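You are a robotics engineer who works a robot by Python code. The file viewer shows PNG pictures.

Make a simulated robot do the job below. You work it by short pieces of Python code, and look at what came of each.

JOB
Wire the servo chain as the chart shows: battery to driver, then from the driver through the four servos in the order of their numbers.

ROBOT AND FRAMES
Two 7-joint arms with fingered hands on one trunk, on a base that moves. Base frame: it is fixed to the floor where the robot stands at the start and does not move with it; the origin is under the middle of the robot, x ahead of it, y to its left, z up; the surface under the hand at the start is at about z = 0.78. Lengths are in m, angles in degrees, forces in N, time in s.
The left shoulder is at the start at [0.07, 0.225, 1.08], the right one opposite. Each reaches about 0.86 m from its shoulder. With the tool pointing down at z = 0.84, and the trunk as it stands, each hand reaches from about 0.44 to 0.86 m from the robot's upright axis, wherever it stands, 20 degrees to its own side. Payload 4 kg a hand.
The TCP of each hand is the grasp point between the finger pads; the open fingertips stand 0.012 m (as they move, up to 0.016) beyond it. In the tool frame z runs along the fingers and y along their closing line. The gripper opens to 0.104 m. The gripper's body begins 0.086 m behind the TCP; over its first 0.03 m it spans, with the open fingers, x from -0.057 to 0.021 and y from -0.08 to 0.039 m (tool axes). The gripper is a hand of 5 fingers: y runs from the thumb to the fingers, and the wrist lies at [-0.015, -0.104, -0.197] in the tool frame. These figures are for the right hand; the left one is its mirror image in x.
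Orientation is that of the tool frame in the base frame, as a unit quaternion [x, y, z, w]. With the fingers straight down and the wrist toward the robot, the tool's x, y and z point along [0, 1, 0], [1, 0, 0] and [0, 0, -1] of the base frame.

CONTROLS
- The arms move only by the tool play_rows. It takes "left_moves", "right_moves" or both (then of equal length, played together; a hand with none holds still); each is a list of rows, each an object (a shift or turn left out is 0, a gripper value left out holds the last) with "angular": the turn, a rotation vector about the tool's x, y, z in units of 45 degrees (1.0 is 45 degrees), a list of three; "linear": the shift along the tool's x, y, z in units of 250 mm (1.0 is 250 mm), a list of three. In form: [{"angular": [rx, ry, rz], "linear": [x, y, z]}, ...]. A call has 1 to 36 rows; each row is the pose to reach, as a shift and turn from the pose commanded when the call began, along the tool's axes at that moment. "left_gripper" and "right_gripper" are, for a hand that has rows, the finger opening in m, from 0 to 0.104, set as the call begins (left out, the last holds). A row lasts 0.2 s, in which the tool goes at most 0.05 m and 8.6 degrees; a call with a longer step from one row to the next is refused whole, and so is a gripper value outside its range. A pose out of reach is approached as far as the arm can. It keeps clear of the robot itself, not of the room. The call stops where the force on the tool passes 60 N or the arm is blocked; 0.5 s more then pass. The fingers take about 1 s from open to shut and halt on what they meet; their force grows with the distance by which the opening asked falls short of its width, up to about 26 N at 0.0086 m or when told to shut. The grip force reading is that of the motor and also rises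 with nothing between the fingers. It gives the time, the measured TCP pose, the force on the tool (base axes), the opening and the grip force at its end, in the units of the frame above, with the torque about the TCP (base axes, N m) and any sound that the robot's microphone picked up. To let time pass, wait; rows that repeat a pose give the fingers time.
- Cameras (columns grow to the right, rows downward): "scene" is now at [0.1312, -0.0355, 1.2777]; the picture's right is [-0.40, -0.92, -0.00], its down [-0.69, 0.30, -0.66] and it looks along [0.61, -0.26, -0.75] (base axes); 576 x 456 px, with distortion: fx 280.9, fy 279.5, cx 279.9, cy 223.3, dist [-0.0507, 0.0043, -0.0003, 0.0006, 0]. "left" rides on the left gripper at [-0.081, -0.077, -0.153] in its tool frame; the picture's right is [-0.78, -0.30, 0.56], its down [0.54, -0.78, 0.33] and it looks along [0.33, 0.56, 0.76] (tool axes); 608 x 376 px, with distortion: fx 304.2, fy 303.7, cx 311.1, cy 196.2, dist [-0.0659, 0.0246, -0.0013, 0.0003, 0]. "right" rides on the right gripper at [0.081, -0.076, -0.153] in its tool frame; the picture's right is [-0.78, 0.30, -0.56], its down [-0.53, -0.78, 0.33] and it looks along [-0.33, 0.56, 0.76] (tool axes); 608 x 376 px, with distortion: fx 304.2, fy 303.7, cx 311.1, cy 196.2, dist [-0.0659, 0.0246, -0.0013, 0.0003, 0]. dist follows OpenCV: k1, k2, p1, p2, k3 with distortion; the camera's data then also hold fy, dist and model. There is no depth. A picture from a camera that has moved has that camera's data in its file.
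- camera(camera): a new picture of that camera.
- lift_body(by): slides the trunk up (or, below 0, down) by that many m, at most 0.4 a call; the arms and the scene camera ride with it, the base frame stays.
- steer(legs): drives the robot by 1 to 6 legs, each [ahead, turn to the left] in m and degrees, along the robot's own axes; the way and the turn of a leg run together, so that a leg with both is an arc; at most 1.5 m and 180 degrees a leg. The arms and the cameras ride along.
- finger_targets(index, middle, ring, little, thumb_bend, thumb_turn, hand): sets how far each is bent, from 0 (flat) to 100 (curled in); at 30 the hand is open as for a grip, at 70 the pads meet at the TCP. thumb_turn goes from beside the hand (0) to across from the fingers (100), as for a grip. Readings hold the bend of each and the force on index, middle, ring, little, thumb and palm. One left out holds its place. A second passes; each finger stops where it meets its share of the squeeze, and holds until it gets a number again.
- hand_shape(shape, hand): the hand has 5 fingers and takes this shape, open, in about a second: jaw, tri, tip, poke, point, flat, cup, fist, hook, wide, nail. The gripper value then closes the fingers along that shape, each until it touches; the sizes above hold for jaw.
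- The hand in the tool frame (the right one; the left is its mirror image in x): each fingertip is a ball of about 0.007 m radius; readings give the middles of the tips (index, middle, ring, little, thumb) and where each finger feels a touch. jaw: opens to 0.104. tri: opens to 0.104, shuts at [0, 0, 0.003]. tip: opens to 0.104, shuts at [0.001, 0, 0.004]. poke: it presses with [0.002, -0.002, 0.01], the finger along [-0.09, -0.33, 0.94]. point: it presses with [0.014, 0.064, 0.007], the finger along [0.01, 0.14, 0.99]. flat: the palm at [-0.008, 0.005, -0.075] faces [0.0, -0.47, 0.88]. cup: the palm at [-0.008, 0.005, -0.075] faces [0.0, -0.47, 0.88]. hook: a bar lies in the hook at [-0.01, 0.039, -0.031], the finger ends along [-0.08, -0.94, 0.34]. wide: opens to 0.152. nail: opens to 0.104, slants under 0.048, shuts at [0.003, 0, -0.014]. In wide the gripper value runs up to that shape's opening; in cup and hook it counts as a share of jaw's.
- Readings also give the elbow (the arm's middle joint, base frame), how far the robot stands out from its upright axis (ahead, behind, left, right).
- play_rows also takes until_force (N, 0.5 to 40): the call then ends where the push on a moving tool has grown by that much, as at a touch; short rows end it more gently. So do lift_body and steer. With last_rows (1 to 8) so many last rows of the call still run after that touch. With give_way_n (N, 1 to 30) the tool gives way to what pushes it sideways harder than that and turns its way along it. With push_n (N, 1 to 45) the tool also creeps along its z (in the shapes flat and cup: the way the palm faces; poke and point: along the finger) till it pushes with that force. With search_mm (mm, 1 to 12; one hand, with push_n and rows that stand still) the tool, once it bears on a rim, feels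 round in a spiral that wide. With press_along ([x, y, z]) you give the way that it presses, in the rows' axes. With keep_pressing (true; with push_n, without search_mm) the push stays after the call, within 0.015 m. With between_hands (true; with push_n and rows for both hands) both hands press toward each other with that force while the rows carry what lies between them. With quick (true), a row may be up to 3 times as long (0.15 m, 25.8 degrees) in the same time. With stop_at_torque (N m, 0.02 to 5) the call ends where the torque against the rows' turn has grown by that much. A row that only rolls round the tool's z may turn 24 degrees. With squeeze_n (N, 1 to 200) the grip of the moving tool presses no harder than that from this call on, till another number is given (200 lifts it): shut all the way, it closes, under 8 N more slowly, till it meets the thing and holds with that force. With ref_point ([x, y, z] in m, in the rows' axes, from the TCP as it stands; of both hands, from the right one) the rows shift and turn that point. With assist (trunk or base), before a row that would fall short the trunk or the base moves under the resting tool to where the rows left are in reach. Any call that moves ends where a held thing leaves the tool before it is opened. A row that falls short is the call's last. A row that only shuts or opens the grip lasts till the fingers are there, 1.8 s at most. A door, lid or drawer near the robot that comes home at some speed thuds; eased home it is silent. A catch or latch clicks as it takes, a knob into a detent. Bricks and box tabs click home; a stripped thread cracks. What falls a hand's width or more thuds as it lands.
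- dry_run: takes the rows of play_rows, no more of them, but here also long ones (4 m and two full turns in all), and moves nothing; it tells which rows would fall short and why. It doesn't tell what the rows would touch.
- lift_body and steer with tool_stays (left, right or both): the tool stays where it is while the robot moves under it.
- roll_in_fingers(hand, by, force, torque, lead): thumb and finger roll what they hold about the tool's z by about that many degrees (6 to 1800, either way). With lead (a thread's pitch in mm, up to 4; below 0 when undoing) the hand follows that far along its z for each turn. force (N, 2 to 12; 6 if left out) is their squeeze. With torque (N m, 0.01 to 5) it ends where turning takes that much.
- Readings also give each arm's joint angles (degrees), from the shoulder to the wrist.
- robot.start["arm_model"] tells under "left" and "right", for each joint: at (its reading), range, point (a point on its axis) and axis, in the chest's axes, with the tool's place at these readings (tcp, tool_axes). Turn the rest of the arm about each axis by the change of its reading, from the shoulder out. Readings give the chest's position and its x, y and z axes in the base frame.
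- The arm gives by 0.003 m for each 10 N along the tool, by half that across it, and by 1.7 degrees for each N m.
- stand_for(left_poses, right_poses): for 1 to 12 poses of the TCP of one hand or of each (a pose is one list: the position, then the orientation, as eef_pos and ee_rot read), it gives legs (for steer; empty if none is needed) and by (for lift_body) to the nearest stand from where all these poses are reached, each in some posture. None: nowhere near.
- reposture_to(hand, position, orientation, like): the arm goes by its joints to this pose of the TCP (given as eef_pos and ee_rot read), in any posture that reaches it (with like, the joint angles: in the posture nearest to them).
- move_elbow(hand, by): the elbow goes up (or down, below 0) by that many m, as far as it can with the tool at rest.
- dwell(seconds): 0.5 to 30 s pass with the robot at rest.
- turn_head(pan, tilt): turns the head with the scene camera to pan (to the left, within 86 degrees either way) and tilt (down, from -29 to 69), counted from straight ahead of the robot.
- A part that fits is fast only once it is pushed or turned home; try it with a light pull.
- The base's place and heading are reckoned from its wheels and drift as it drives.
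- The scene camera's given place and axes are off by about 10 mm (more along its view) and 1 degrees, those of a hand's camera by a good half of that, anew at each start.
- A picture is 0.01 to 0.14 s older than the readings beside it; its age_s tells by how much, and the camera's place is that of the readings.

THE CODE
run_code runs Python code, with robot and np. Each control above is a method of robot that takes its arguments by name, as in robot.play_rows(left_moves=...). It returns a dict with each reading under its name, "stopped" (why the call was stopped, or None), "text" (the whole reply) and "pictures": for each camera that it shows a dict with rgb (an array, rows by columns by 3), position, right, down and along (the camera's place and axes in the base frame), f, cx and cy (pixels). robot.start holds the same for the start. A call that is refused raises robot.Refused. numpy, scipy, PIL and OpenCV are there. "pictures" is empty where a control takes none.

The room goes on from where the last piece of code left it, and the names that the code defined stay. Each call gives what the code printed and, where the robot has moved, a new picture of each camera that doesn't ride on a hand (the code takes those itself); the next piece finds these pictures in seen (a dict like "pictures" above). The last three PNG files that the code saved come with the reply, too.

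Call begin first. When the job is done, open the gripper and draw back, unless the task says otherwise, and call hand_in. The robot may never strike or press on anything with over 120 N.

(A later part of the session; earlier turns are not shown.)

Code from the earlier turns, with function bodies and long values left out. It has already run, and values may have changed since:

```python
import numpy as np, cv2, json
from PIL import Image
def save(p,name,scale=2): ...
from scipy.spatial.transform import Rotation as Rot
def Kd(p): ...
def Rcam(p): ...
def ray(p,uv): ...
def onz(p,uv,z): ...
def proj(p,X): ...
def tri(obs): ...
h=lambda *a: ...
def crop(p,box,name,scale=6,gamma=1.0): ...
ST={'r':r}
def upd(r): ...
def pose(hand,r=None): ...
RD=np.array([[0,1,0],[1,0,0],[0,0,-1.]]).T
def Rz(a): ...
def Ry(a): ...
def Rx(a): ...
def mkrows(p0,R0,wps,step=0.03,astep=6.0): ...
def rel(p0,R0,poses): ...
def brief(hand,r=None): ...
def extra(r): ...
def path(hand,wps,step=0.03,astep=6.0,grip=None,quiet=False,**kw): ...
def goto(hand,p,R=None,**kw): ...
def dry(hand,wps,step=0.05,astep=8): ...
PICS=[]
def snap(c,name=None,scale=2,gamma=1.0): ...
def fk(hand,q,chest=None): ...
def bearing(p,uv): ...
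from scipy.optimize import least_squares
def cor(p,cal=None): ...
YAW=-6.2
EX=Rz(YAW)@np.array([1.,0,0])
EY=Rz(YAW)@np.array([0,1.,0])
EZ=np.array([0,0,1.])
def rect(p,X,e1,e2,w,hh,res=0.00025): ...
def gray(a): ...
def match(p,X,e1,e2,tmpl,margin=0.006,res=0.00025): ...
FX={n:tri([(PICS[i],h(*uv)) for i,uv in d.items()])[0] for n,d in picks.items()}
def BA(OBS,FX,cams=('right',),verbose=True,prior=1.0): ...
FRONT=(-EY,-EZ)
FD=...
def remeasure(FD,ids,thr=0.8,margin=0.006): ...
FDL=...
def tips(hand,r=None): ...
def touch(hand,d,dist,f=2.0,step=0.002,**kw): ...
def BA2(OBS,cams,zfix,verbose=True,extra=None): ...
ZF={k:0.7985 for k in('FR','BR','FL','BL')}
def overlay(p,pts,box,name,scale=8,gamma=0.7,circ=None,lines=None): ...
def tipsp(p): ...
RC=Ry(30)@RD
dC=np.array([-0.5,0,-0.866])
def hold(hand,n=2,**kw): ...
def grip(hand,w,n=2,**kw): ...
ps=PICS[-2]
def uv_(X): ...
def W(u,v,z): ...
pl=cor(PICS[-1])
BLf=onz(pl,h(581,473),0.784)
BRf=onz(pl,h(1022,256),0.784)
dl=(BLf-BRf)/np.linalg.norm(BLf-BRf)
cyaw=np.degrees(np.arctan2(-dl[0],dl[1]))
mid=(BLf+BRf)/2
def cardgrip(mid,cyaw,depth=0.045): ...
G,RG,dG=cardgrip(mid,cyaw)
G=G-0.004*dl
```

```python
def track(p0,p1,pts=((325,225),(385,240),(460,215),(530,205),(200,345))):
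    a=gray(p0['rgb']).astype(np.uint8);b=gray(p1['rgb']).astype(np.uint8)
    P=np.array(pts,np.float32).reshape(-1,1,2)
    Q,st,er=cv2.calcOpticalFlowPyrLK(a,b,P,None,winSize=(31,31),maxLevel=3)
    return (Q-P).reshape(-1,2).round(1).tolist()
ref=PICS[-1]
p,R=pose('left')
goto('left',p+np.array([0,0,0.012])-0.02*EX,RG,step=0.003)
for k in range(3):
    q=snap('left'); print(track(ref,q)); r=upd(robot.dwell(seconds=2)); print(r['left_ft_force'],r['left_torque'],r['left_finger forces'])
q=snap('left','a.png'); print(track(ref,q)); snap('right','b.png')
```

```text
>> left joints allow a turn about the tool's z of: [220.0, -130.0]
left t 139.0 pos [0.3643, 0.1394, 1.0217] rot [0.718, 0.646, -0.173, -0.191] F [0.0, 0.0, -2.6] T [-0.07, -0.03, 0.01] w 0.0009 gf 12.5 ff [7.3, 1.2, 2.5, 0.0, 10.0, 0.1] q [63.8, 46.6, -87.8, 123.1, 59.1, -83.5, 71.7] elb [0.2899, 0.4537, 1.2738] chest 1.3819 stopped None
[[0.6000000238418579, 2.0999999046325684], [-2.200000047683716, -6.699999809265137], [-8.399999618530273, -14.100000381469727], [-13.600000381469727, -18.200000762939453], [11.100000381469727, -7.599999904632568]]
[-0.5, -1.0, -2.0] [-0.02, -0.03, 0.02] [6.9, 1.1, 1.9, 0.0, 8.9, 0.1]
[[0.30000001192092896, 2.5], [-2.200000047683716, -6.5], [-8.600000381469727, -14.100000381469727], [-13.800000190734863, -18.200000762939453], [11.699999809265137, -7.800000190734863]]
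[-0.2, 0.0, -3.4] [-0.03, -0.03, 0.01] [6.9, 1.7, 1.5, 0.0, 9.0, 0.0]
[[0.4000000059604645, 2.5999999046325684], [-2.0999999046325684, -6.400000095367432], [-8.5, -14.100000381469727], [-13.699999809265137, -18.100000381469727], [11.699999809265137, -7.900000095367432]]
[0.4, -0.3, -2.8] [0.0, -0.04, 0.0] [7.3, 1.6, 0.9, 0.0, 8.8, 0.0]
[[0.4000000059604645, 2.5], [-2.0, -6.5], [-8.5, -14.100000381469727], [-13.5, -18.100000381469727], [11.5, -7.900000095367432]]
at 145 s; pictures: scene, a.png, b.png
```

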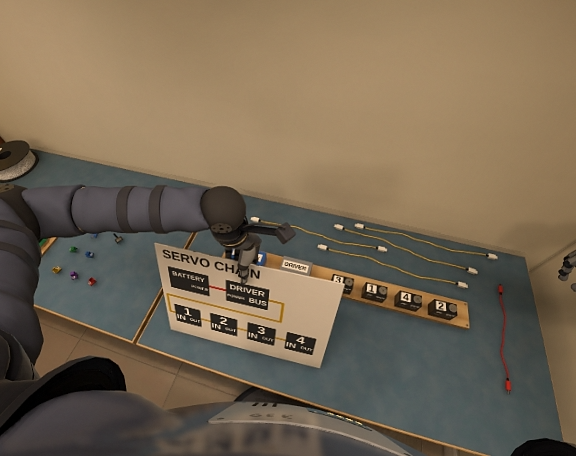

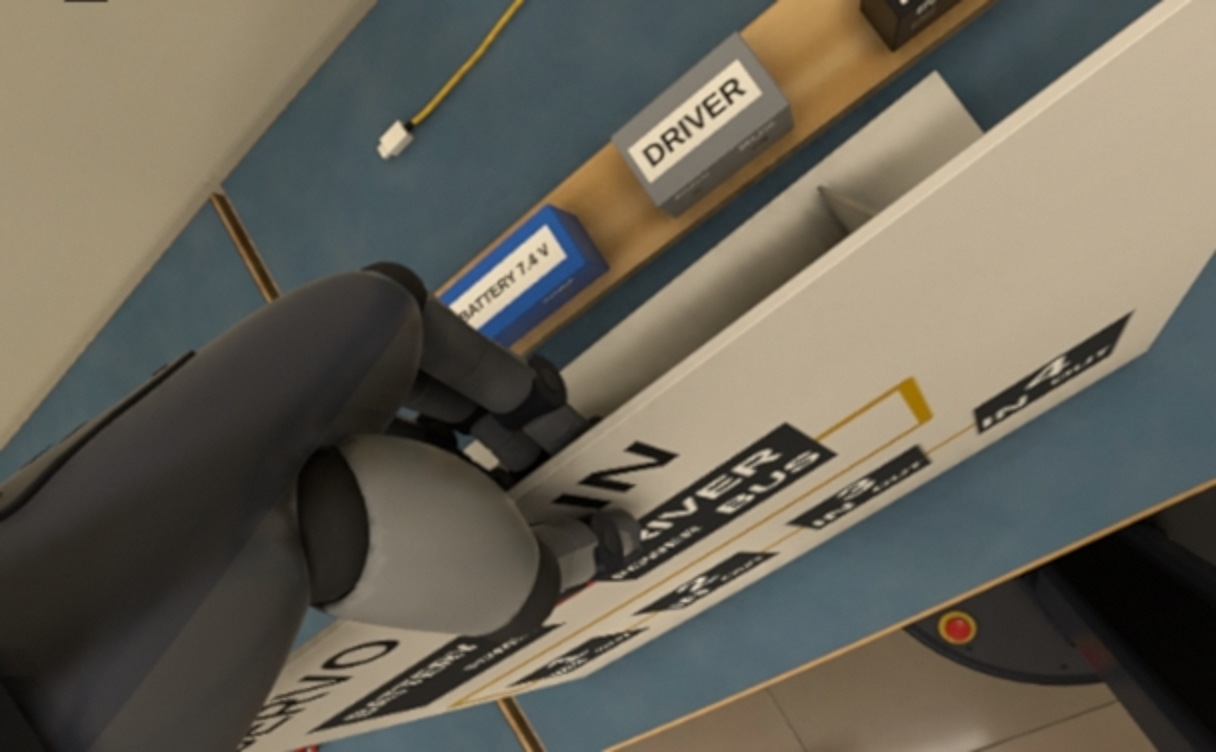

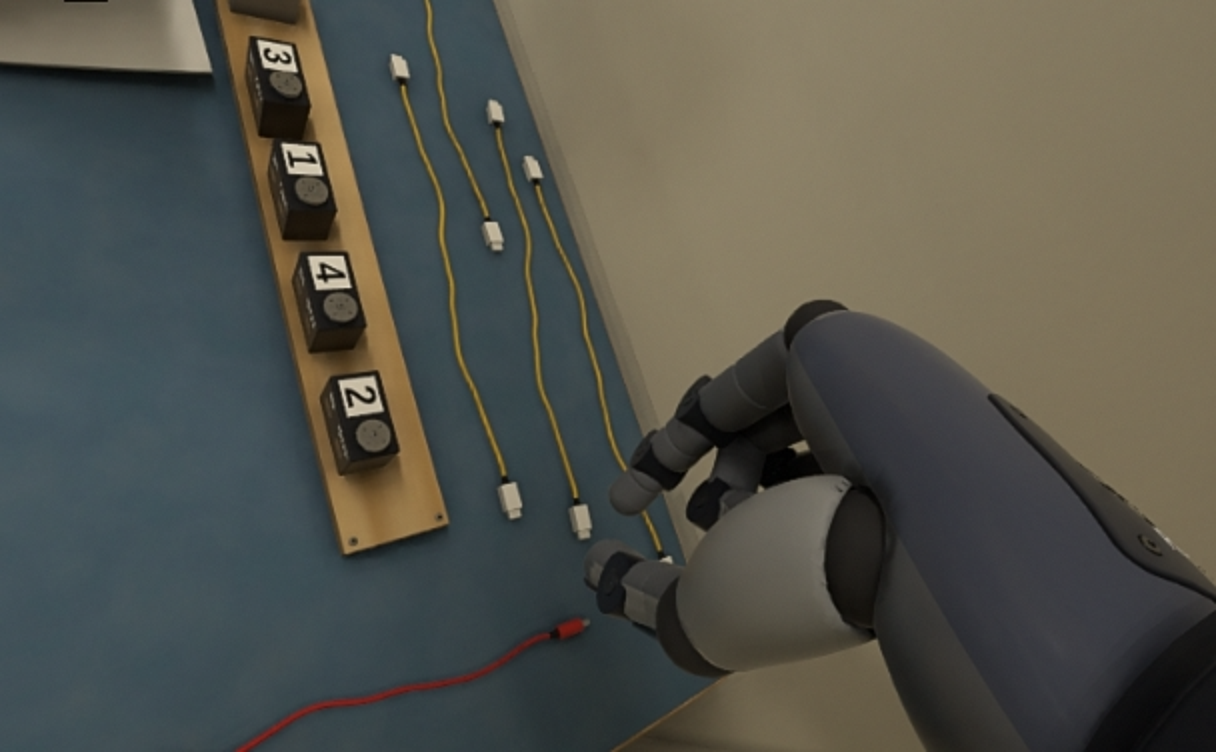

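```python
ref2=snap('left')
def cardleg(u,v,z,yaw,name=None):
    r=goto('left',W(u,v,z),Rz(YAW+yaw)@RC,step=0.005,astep=1.5,until_force=5,quiet=True)
    q=snap('left',name); t=track(ref2,q,((330,228),(383,235),(450,203)))
    print(uv_(pose('left')[0]),r['left_ft_force'],r['left_finger forces'],np.round(t,1).tolist(),r['stopped'])
    return (not r['stopped']) and r['left_finger forces'][4]>5 and abs(t[0][0])+abs(t[0][1])<10
ok=cardleg(0.31,0.18,1.036,0)
if ok: ok=cardleg(0.305,0.28,1.036,0)
if ok: ok=cardleg(0.30,0.39,1.036,0,'a.png')
r=upd(robot.turn_head(pan=30,tilt=58))
```

```text
>> left joints allow a turn about the tool's z of: [230.0, -100.0]
[0.3105 0.1801 1.0368] [-0.2, 0.0, -3.3] [7.1, 1.5, 1.2, 0.0, 9.1, 0.0] [[-0.0, 3.2], [-1.6, -3.0], [-3.2, -5.0]] None
>> left joints allow a turn about the tool's z of: [220.0, -110.0]
[0.3035 0.2813 1.0348] [0.0, 0.6, -2.1] [7.9, 0.8, 1.8, 0.1, 9.5, 0.0] [[0.8, 5.4], [0.1, -2.0], [-3.9, -7.3]] None
>> left joints allow a turn about the tool's z of: [200.0, -140.0]
[0.3023 0.3902 1.0371] [-0.7, 0.2, -3.2] [8.2, 0.6, 1.9, 0.1, 9.9, 0.2] [[1.2, 3.7], [-2.9, -5.4], [-5.6, -9.2]] None
at 158 s; pictures: scene, a.png
```

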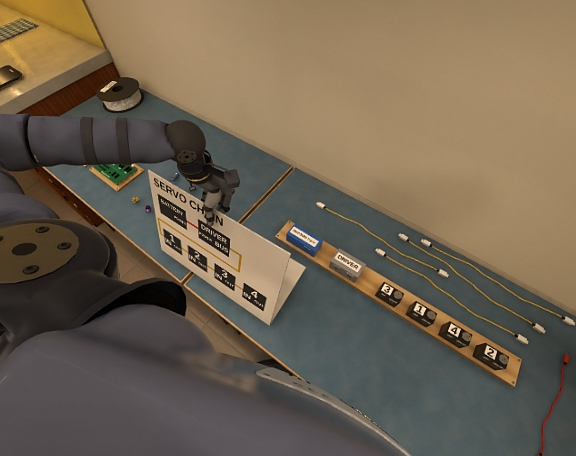

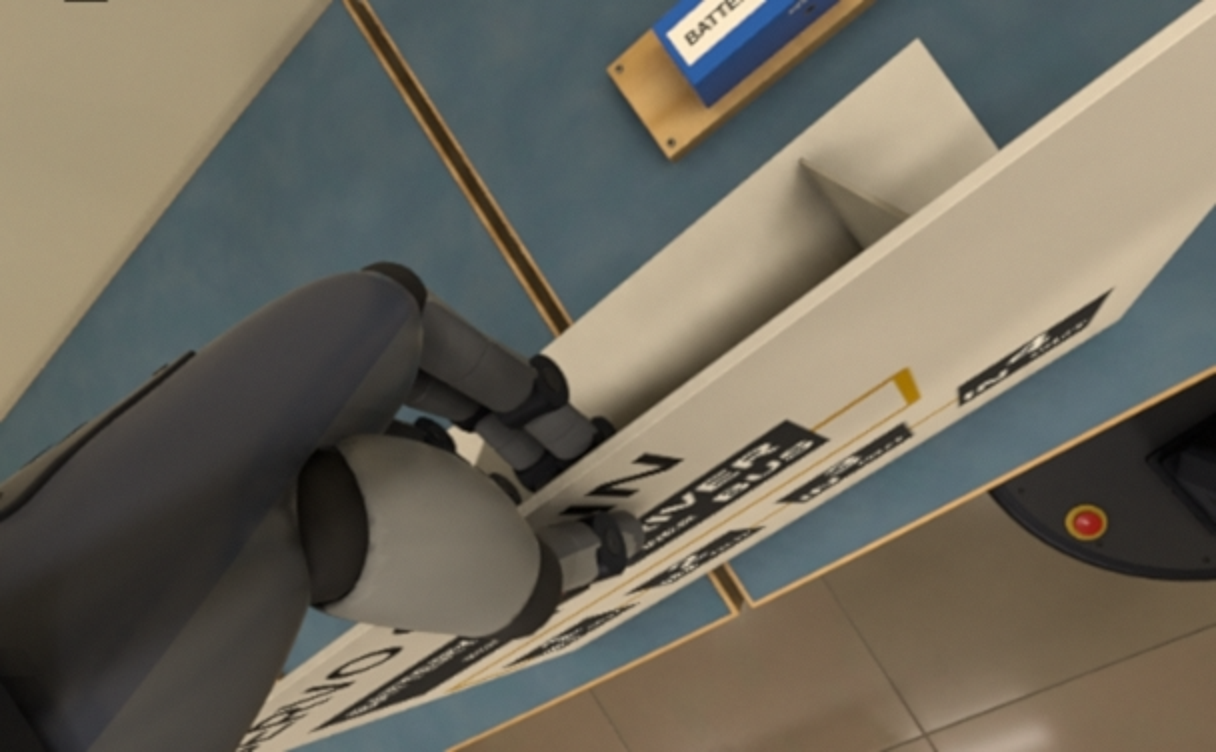

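```python
CM={'BR':(0,-0.209,0.002),'FR':(-0.192,-0.209,0.004),'SR':(-0.011,-0.127,0.003),'BL':(0,0.209,0.002),'FL':(-0.192,0.209,0.004),'TR':(-0.042,-0.209,0.265),'TL':(-0.042,0.209,0.265),'SL':(-0.011,0.127,0.003)}
CM={k:np.array(v) for k,v in CM.items()}
def cardfit(p,pts,lines,x0):
    q=cor(p)
    def T(x,X): return Rot.from_rotvec(x[3:]).apply(X)+x[:3]
    def f(x):
        res=[proj(q,T(x,CM[k]))[0]-np.array(h(*uv)) for k,uv in pts.items()]
        for (a,b),uvs in lines.items():
            A,B=T(x,CM[a]),T(x,CM[b])
            for uv in uvs:
                o,v=ray(q,h(*uv)); n=np.cross(A-o,B-o); n/=np.linalg.norm(n); res.append([300*(n@v)])
        tp=tipsp(p); n=Rot.from_rotvec(x[3:]).apply([0.866,0,-0.5]); res.append([((tp[0]+tp[4])/2-T(x,CM['TR']))@n*1000-1])
        return np.concatenate(res)
    s=least_squares(f,x0,x_scale=0.01); print('res',s.fun.round(1))
    print('euler zyx',Rot.from_rotvec(s.x[3:]).as_euler('ZYX',degrees=True))
    for k in('BR','FR','BL','FL','TR','TL'): print(k,uv_(T(s.x,CM[k])))
    P,R=pose(p['cam'],p['r']); l=Rot.from_rotvec(s.x[3:]).inv().apply(P-s.x[:3]); print('tcp in card',l,'depth',(l-CM['TR'])@dC)
    return s.x
xc=cardfit(PICS[-1],{'BR':(918,38),'FR':(1112,325),'SR':(802,160)},{('TR','TL'):[(1216,12),(800,292),(560,490)],('BR','BL'):[(560,338)],('FR','FL'):[(720,568),(560,660)]},np.r_[W(0.39,0.39,0.82),0,-0.15,-0.1])
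```

```text
res [-0.8  1.8  1.5 -1.   0.  -0.1 -2.7  5.5 -3.5 -1.3 -0.7  0.1  0.3]
euler zyx [ -4.101 -11.216   1.408]
BR [0.4139 0.1913 0.8281]
FR [0.2253 0.1843 0.7927]
BL [0.3966 0.6088 0.8382]
FL [0.208  0.6019 0.8028]
TR [0.3219 0.1815 1.0778]
TL [0.3046 0.599  1.0879]
tcp in card [-0.0616 -0.0006  0.2222] depth 0.04685181938895108
at 158 s; pictures: none, as the robot has not moved
```

```python
ref2=snap('left')
ok=cardleg(0.315,0.415,1.036,-20)
if ok: ok=cardleg(0.36,0.425,1.036,-45,'a.png')
if ok: ok=cardleg(0.42,0.48,1.036,-70)
if ok: ok=cardleg(0.47,0.545,1.036,-90,'b.png')
```

```text
>> left joints allow a turn about the tool's z of: [180.0, -150.0]
[0.315  0.4145 1.0352] [-0.3, 1.0, -3.5] [8.1, 0.5, 1.8, 0.0, 9.6, 0.1] [[-0.4, -0.3], [0.0, -0.4], [-0.1, -0.6]] None
>> left joints allow a turn about the tool's z of: [170.0, -160.0]
[0.3582 0.4257 1.0364] [0.9, -0.6, -3.4] [8.2, 1.1, 1.7, 0.0, 10.3, 0.0] [[-0.6, -0.4], [0.6, 1.0], [1.5, 1.3]] None
>> left joints allow a turn about the tool's z of: [140.0, -140.0]
[0.4231 0.4794 1.0359] [-0.1, -0.7, -2.9] [8.5, 1.2, 2.0, 0.1, 10.7, 0.0] [[-0.8, 0.2], [0.3, -0.5], [0.8, -1.5]] None
>> left joints allow a turn about the tool's z of: [100.0, -190.0]
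[0.4678 0.5452 1.0361] [-0.4, 0.2, -3.3] [8.3, 0.6, 1.9, 0.0, 9.9, 0.1] [[-2.0, -2.8], [1.2, -0.1], [2.6, -0.1]] None
at 173 s; pictures: scene, a.png, b.png
```

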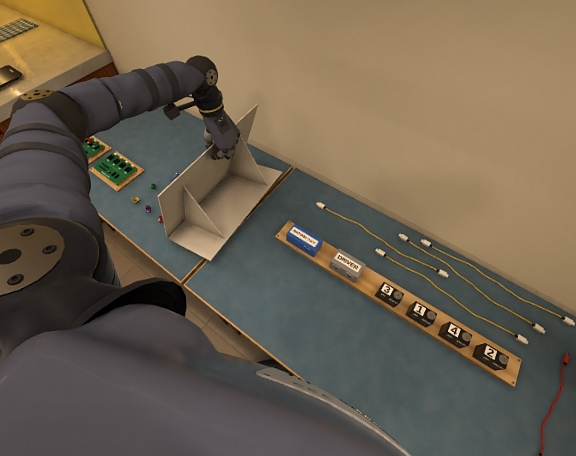

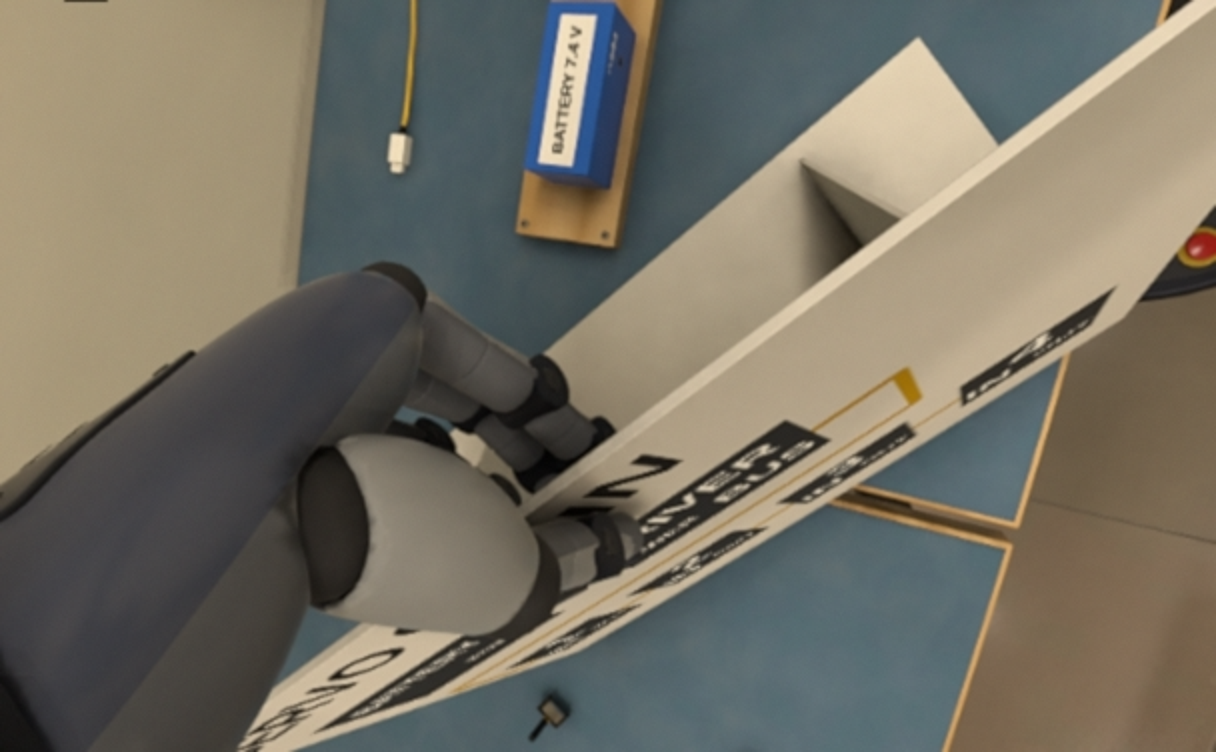

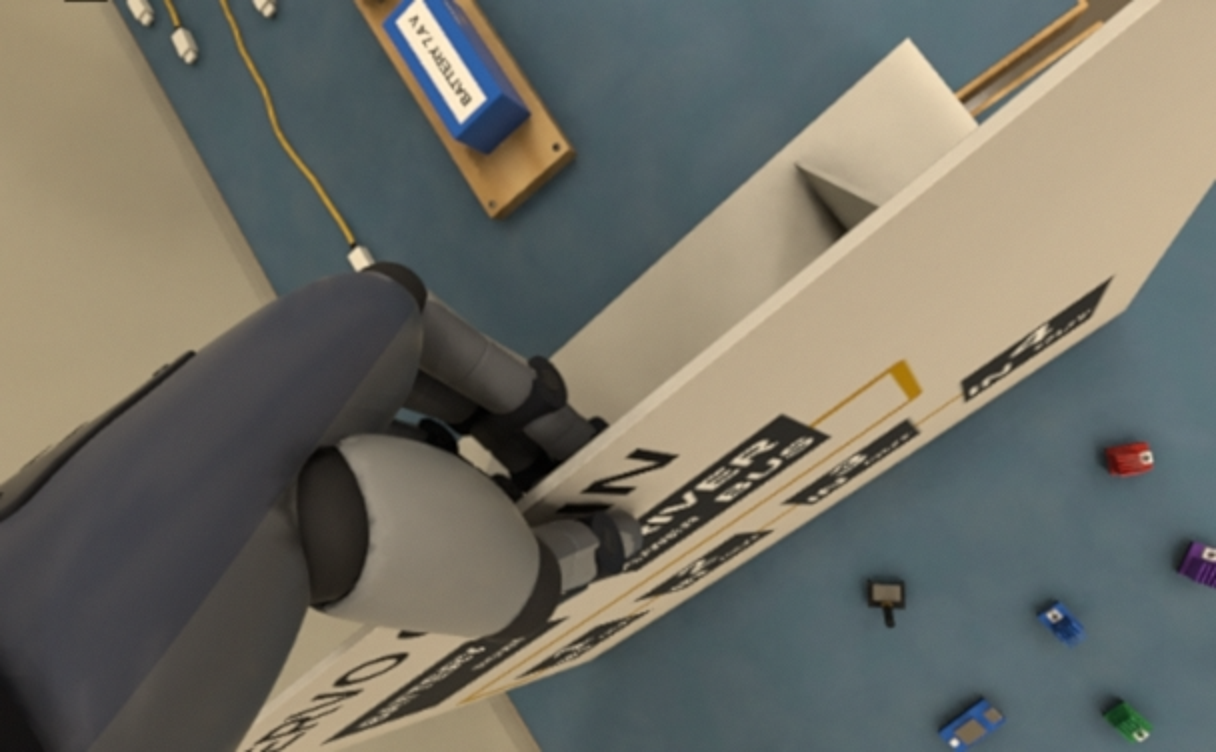

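```python
RP=Rz(YAW-90)@RC
r=path('left',[(W(0.47,0.545,1.024),RP),(W(0.47,0.525,1.016),RP),(W(0.47,0.503,1.007),RP)],step=0.003,until_force=5)
r=upd(robot.dwell(seconds=1)); brief('left')
snap('left','a.png')
```

```text
>> left joints allow a turn about the tool's z of: [100.0, -190.0] | stopped in row 6 (left hand): the force on the tool changed by as much as was asked; the commanded pose now lies on the row's line, as far along as the tool got
left t 174.7 pos [0.5245, 0.49, 1.029] rot [0.965, -0.051, 0.012, -0.258] F [0.2, -0.8, -0.3] T [-0.05, 0.01, 0.02] w 0.0013 gf 12.0 ff [8.8, 0.6, 2.1, 0.0, 10.7, 0.1] q [70.2, 60.8, -83.4, 69.0, 92.0, -76.4, -89.5] elb [0.2395, 0.505, 1.3243] chest 1.3836 stopped stopped in row 6 (left hand): the force on the tool changed by as much as was asked; the commanded pose now lies on the row's line, as far along as the tool got
left t 175.7 pos [0.5245, 0.4899, 1.0287] rot [0.965, -0.051, 0.012, -0.258] F [-0.6, 0.1, -0.6] T [-0.04, 0.02, -0.02] w 0.0013 gf 12.0 ff [8.7, 0.7, 2.0, 0.1, 10.5, 0.1] q [70.1, 60.8, -83.4, 68.9, 92.0, -76.4, -89.6] elb [0.2401, 0.5012, 1.3241] chest 1.3836 stopped None
at 176 s; pictures: scene, a.png
```

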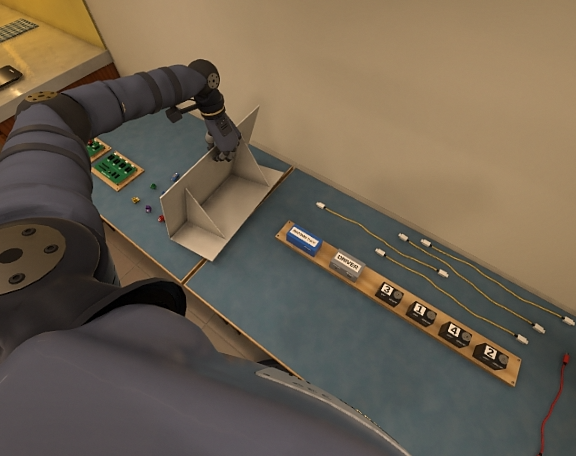

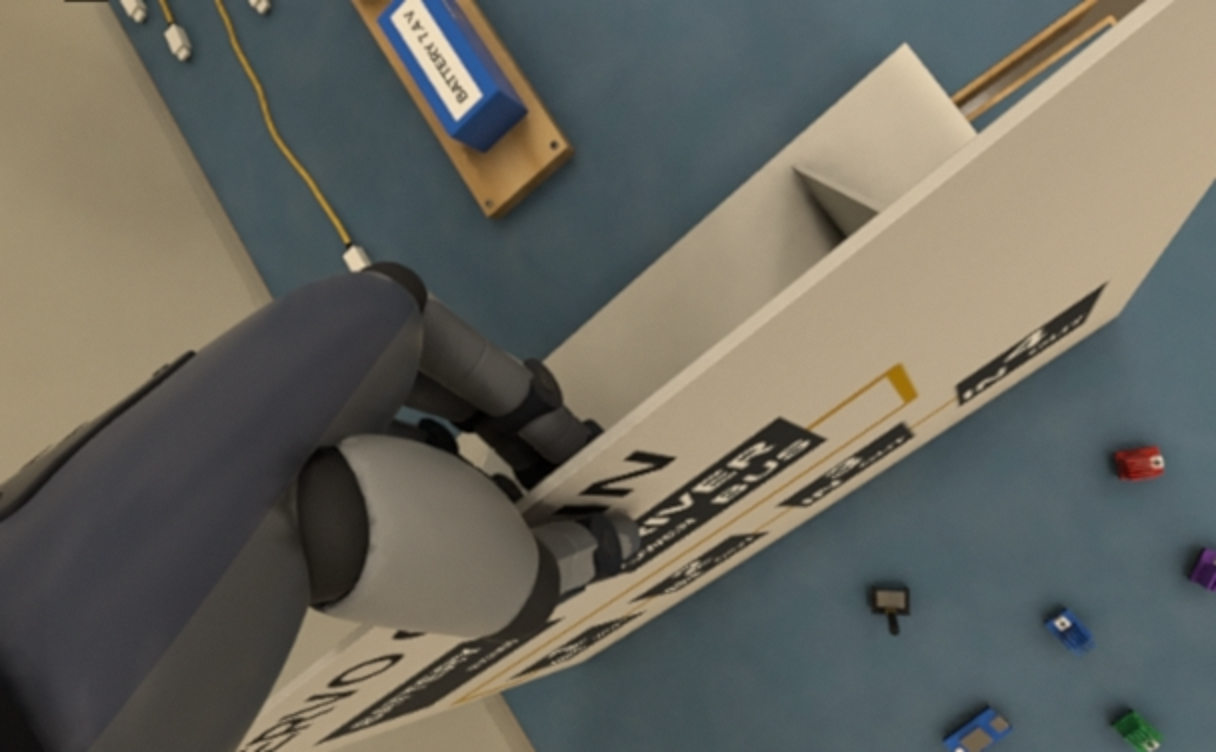

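```python
r=path('left',[(W(0.469,0.522,1.0215),RP),(W(0.469,0.500,1.011),RP)],step=0.003,until_force=6)
r=upd(robot.dwell(seconds=1)); brief('left')
snap('left','a.png')
```

```text
>> left joints allow a turn about the tool's z of: [110.0, -180.0]
left t 179.5 pos [0.521, 0.4462, 1.0088] rot [0.964, -0.052, 0.012, -0.259] F [0.2, -0.2, -2.3] T [-0.01, 0.01, -0.04] w 0.0007 gf 12.0 ff [7.3, 1.2, 1.1, 0.8, 9.5, 0.0] q [67.9, 59.3, -83.7, 74.8, 89.6, -73.9, -82.2] elb [0.2405, 0.4962, 1.3168] chest 1.3826 stopped None
left t 180.5 pos [0.5202, 0.446, 1.009] rot [0.965, -0.051, 0.013, -0.258] F [0.6, 0.1, -1.4] T [0.0, -0.01, -0.02] w 0.0011 gf 11.6 ff [7.7, 1.0, 1.0, 0.7, 9.4, 0.1] q [67.9, 59.4, -83.7, 74.8, 89.6, -73.8, -82.2] elb [0.2414, 0.4999, 1.3182] chest 1.3826 stopped None
at 181 s; pictures: scene, a.png
```

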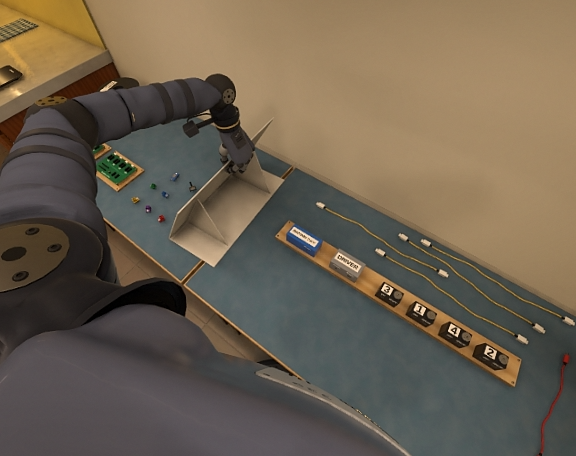

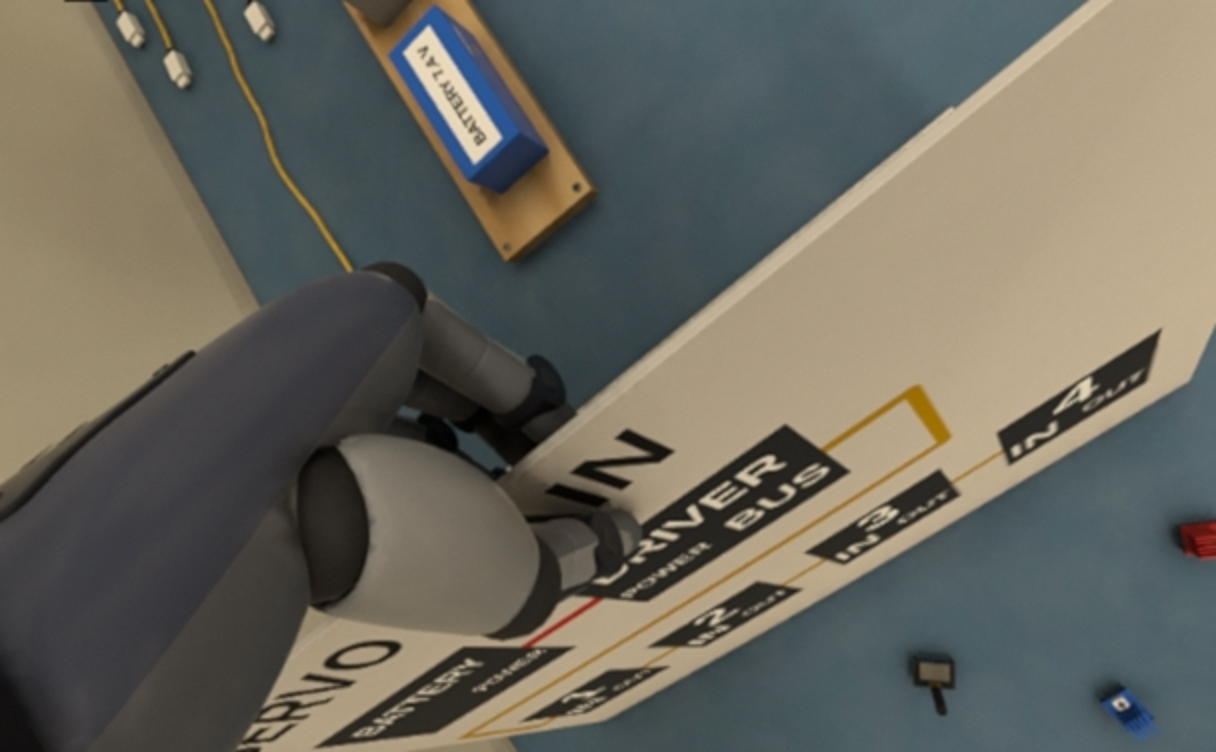

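```python
r=path('left',[(W(0.469,0.497,1.006),RP)],step=0.001,until_force=3)
r=upd(robot.dwell(seconds=0.7)); brief('left')
grip('left',0.045,n=4)
p,R=pose('left'); PARK=(p.copy(),R.copy())
goto('left',p-0.10*RP[:,2],RP,step=0.01)
snap('left','a.png')
r=upd(robot.turn_head(pan=15,tilt=58))
```

```text
>> left joints allow a turn about the tool's z of: [110.0, -180.0] | stopped in row 4 (left hand): the force on the tool changed by as much as was asked; the commanded pose now lies on the row's line, as far along as the tool got
left t 182.0 pos [0.5214, 0.4452, 1.009] rot [0.965, -0.051, 0.013, -0.258] F [0.0, -1.2, 0.9] T [0.02, 0.02, -0.06] w 0.0008 gf 11.7 ff [6.4, 0.8, 2.2, 0.3, 10.2, 0.1] q [67.8, 59.2, -83.6, 74.8, 89.4, -73.7, -82.0] elb [0.2413, 0.4964, 1.3166] chest 1.3826 stopped stopped in row 4 (left hand): the force on the tool changed by as much as was asked; the commanded pose now lies on the row's line, as far along as the tool got
left t 182.7 pos [0.5214, 0.4452, 1.009] rot [0.965, -0.051, 0.013, -0.258] F [0.0, 0.1, 1.2] T [0.03, 0.01, -0.03] w 0.0008 gf 12.2 ff [6.4, 0.7, 2.3, 0.1, 10.1, 0.0] q [67.8, 59.2, -83.6, 74.8, 89.4, -73.8, -82.0] elb [0.2413, 0.4964, 1.3166] chest 1.3826 stopped None
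>> left joints allow a turn about the tool's z of: [110.0, -180.0]
left t 184.8 pos [0.5211, 0.4457, 1.009] rot [0.964, -0.055, 0.014, -0.26] F [-0.5, 0.0, 0.7] T [-0.06, -0.01, -0.01] w 0.0429 gf 0.1 ff [0.0, 0.0, 0.1, 0.1, 0.1, 0.1] q [67.8, 59.3, -83.6, 74.9, 89.4, -73.8, -82.5] elb [0.2392, 0.4995, 1.3146] chest 1.3826 stopped None
>> left joints allow a turn about the tool's z of: [120.0, -150.0]
left t 187.3 pos [0.515, 0.3955, 1.0947] rot [0.965, -0.051, 0.016, -0.257] F [0.1, 0.5, 0.2] T [0.02, 0.01, 0.01] w 0.0429 gf 0.1 ff [0.0, 0.0, 0.1, 0.0, 0.0, 0.0] q [74.6, 61.1, -79.8, 87.5, 89.5, -83.6, -70.8] elb [0.2416, 0.5043, 1.3383] chest 1.3826 stopped None
at 188 s; pictures: scene, a.png
```

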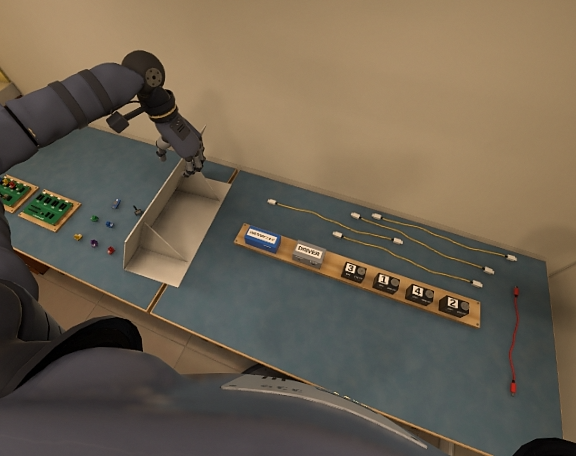

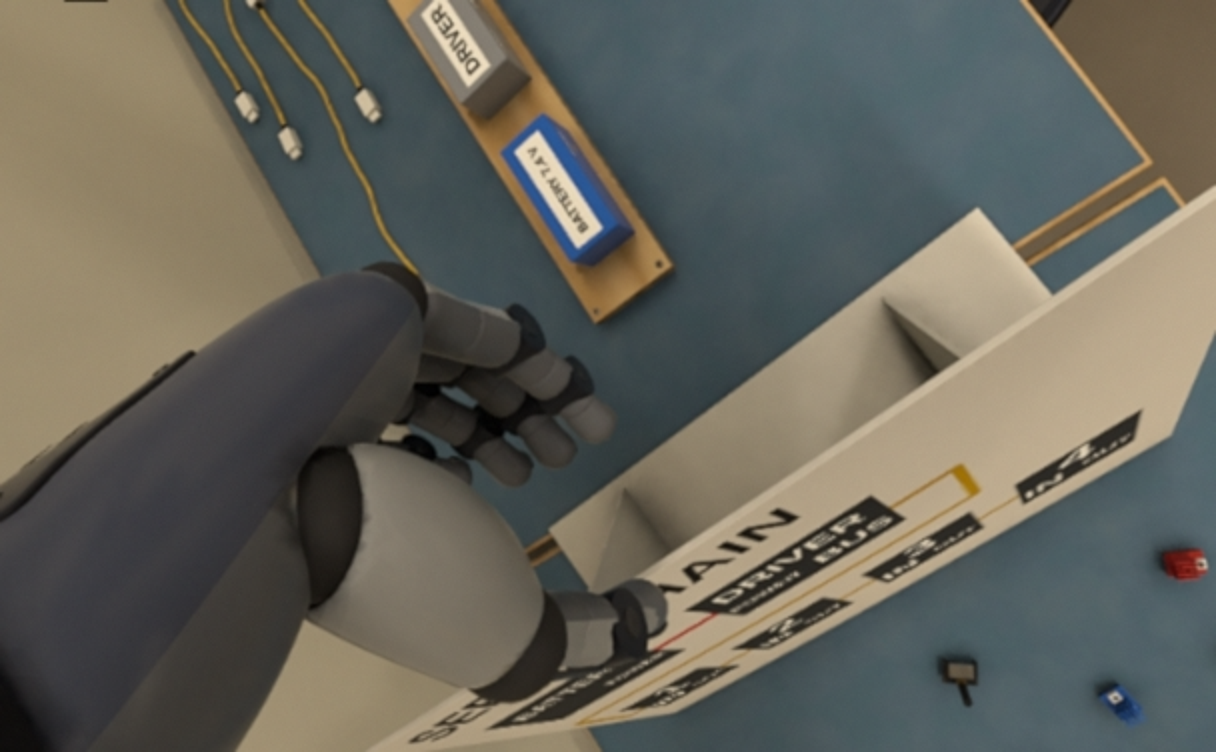

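```python
goto('left',[0.45,0.33,1.20],Rz(-30)@RD,quiet=True)
r=upd(robot.hand_shape(shape='tip',hand='left'))
r=upd(robot.turn_head(pan=-10,tilt=58))
RI=Rz(YAW+90)@RD
n0=len(PICS)
def qp(hand,wps,**kw):
    import io,contextlib
    b=io.StringIO()
    with contextlib.redirect_stdout(b): r=path(hand,wps,**kw)
    if r['stopped'] or 'out of reach' in r['text']: print(b.getvalue())
    return r
qp('right',[(W(0.42,-0.40,0.90),RI)],grip=0.03)
for v in [-0.37,-0.27,-0.18,-0.09,0.02,0.10,0.19]:
    qp('right',[(W(0.415,v,0.83),RI)]); snap('right')
brief('right'); snap('right','a.png',gamma=0.7)
RV=Rz(YAW)@Ry(-22)@Rz(55)@RD
for v in [0.17,0.04,-0.10,-0.20,-0.29,-0.38]:
    qp('right',[(W(0.42,v,0.825),RV)]); snap('right')
    if v==-0.10: save(PICS[-1],'b.png')
brief('right'); print(n0,len(PICS))
```

```text
>> left joints allow a turn about the tool's z of: [180.0, -150.0]
right t 204.2 pos [0.4318, 0.1454, 0.8321] rot [0.051, 0.999, 0.002, 0.002] F [0.1, 0.6, 0.1] T [0.0, 0.01, -0.01] w 0.029 gf 0.0 ff [0.0, 0.0, 0.0, 0.0, 0.0, 0.1] q [39.3, 1.1, -77.7, 60.6, 61.2, -40.9, -34.9] elb [0.2815, -0.2132, 1.1304] chest 1.384 stopped None
right t 212.4 pos [0.3782, -0.4251, 0.825] rot [0.344, 0.92, 0.048, 0.184] F [0.4, -0.5, 0.2] T [-0.01, 0.01, 0.01] w 0.029 gf 0.0 ff [0.1, 0.0, 0.1, 0.1, 0.0, 0.0] q [-12.4, 64.0, -35.6, 79.9, -4.4, 20.7, 27.6] elb [0.0534, -0.5185, 1.2288] chest 1.3838 stopped None
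60 74
at 212 s; pictures: scene, a.png, b.png
```

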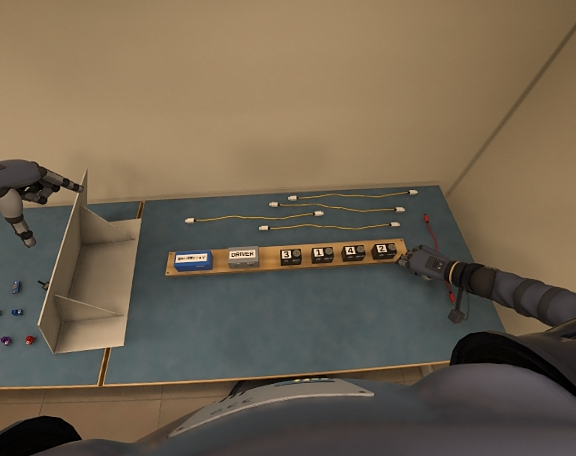

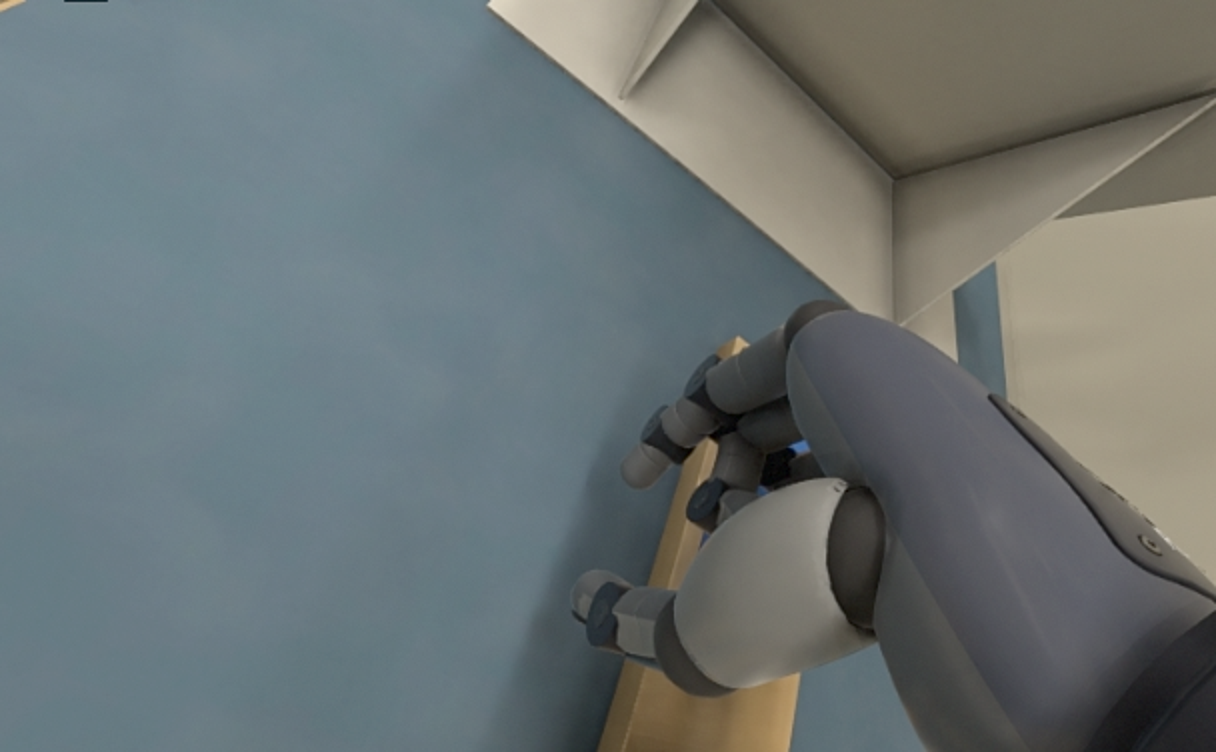

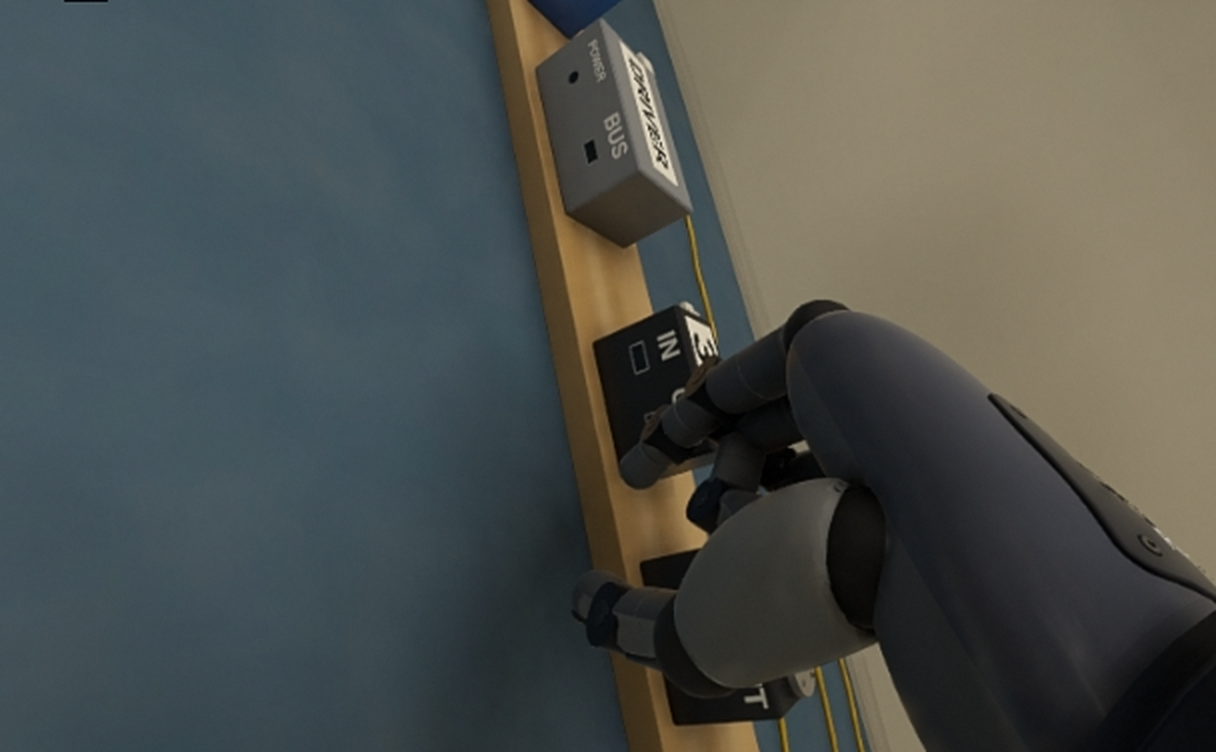

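```python
for n in ['in2','out2','in4','out4','bus','dpw','bpw','l1','l4','l2','FR','FL','BR','BL']: print(n,uv_(FX[n]))
res=0.00025
def socktmpl(kind):
    s=8; nx,ny=72,48
    u=(np.arange(nx*s)-(nx*s-1)/2)*res/s; v=(np.arange(ny*s)-(ny*s-1)/2)*res/s; U,V=np.meshgrid(u,v)
    if kind=='servo':
        im=np.full(U.shape,30.); im[(abs(U)<0.0066)&(abs(V)<0.0040)]=90; im[(abs(U)<0.0058)&(abs(V)<0.0032)]=20
    elif kind=='bus':
        im=np.full(U.shape,90.); im[(abs(U)<0.0058)&(abs(V)<0.0032)]=20
    else:
        im=np.full(U.shape,90.); im[np.hypot(U,V)<0.0033]=20
    return cv2.GaussianBlur(cv2.resize(im.astype(np.float32),(nx,ny),interpolation=cv2.INTER_AREA),(0,0),1.6)
TM={k:socktmpl(k) for k in('servo','bus','round')}
SK={'bpw':(0.220,'round'),'dpw':(0.1165,'round'),'bus':(0.070,'bus'),'in3':(-0.030,'servo'),'out3':(-0.060,'servo'),'in1':(-0.124,'servo'),'out1':(-0.154,'servo'),'in4':(-0.219,'servo'),'out4':(-0.249,'servo'),'in2':(-0.314,'servo'),'out2':(-0.344,'servo')}
strips=[rect(cor(PICS[i]),W(0.469,vc,0.82),*FRONT,0.30,0.055,0.00025) for i,vc in [(68,0.12),(69,0.02),(70,-0.10),(71,-0.2),(72,-0.2)]]
Image.fromarray((255*(np.vstack(strips)/255.)**0.6).astype(np.uint8)).save('a.png')
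```

```text
in2 [ 0.4651 -0.3139  0.8212]
out2 [ 0.4648 -0.343   0.8224]
in4 [ 0.4653 -0.2204  0.8195]
out4 [ 0.4656 -0.2505  0.8193]
bus [0.4707 0.0699 0.8188]
dpw [0.4691 0.1165 0.8201]
bpw [0.4692 0.22   0.8193]
l1 [ 0.4793 -0.1394  0.8421]
l4 [ 0.4825 -0.2199  0.842 ]
l2 [ 0.4831 -0.3163  0.8417]
FR [ 0.4634 -0.408   0.7987]
FL [0.4692 0.3255 0.7983]
BR [ 0.5272 -0.4112  0.7984]
BL [0.5334 0.326  0.7985]
at 212 s; pictures: a.png
```

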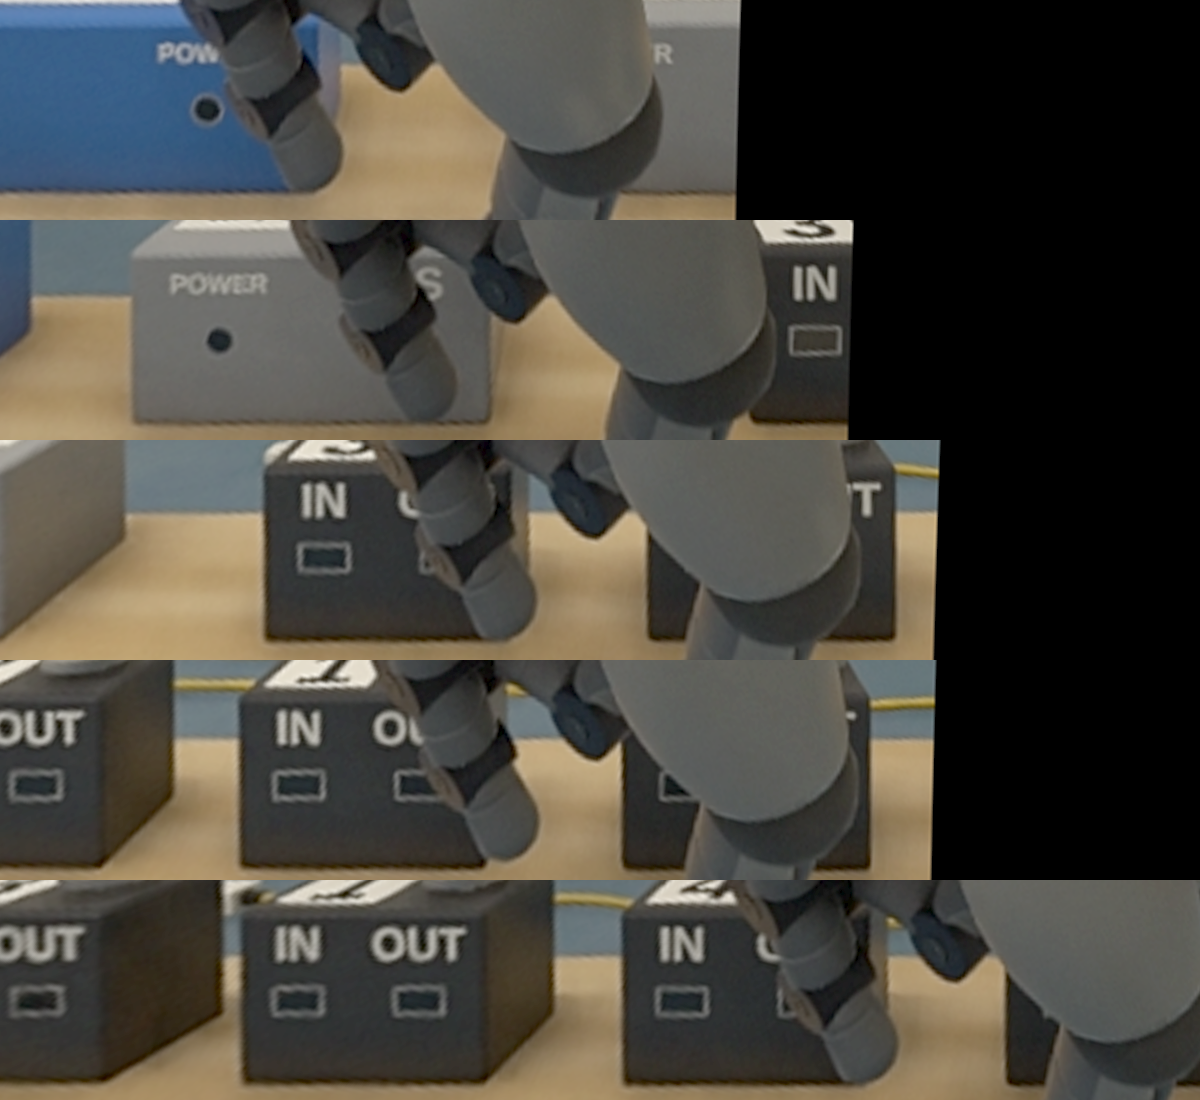

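```python
for n,(v,k) in SK.items(): FX['s_'+n]=W(0.4675+0.0079*v,v,0.8195)
def meas_sock(ids,thr=0.72,margin=0.004):
    O=[]
    for n,(v,k) in SK.items():
        X0=FX['s_'+n]
        for i in ids:
            q=cor(PICS[i]); d=q['position']-X0
            if -d@EX/np.linalg.norm(d)<0.3 or np.linalg.norm(d)>0.40 or (X0-q['position'])@q['along']<0.05: continue
            uv=proj(q,X0)[0]
            if not(10<uv[0]<598 and 10<uv[1]<366): continue
            X,s=match(q,X0,*FRONT,TM[k],margin)
            if s>thr: O.append(('s_'+n,i,proj(q,X)[0]))
    return O
ids=[p['id'] for p in PICS if p['cam']=='right']; idl=[p['id'] for p in PICS if p['cam']=='left' and p['id']<31]
FD2={k:v for k,v in FD.items() if k in('l2','l4','FR','BR','pA','pB')}; FDL2={k:v for k,v in FDL.items() if k in('lb','ld','FL','BL','pL')}
OS=meas_sock(ids+idl); 
from collections import Counter; print(Counter(o[0] for o in OS))
OA=remeasure({**FD2,**FDL2},ids+idl,margin=0.003,thr=0.85)
BA2(OS+OA,('right','left'),ZF,verbose=True)
for n in SK: print(n,uv_(FX['s_'+n]))
```

```text
Counter({'s_dpw': 7, 's_bpw': 6, 's_bus': 6, 's_in2': 3, 's_out2': 3, 's_in3': 1, 's_out3': 1, 's_in1': 1, 's_in4': 1, 's_out4': 1})
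cost 42.06008369228131 520 {'right': (array([-1.5656, -6.7566, -2.841 ]), array([-0.0024,  0.1392,  0.0111])), 'left': (array([5.0595, 1.0556, 6.6362]), array([0.1847, 0.2109, 0.3282]))}
pose noise [0.2768 0.2194 0.1258] [0.048  0.0522 0.0208]
BL [0.5657 0.2658 0.7985]
BR [ 0.4801 -0.4662  0.7984]
FL [0.5021 0.2723 0.7982]
FR [ 0.417  -0.4548  0.7988]
l2 [ 0.4466 -0.3658  0.8417]
l4 [ 0.4567 -0.2696  0.8421]
lb [0.5162 0.1885 0.8418]
ld [0.5    0.0429 0.8415]
pA [ 0.5484 -0.4739  0.791 ]
pB [ 0.5999 -0.5135  0.79  ]
pL [0.6854 0.2036 0.7908]
s_bpw [0.4896 0.1664 0.8194]
s_bus [0.4728 0.0199 0.8193]
s_dpw [0.4779 0.0637 0.8191]
s_in1 [ 0.4535 -0.1745  0.816 ]
s_in2 [ 0.4289 -0.3647  0.819 ]
s_in3 [ 0.467  -0.0813  0.8164]
s_in4 [ 0.4724 -0.2621  0.8021]
s_out2 [ 0.4253 -0.3947  0.8191]
s_out3 [ 0.4395 -0.1209  0.8266]
s_out4 [ 0.431  -0.3027  0.822 ]
bpw [0.4688 0.2183 0.8194]
dpw [0.4682 0.1149 0.8191]
bus [0.4678 0.0708 0.8193]
in3 [ 0.4731 -0.0304  0.8164]
out3 [ 0.45   -0.0727  0.8266]
in1 [ 0.4697 -0.1245  0.816 ]
out1 [ 0.4663 -0.154   0.8195]
in4 [ 0.498  -0.2096  0.8021]
out4 [ 0.4611 -0.2544  0.822 ]
in2 [ 0.4658 -0.3162  0.819 ]
out2 [ 0.4654 -0.3465  0.8191]
at 212 s; pictures: none, as the robot has not moved
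```

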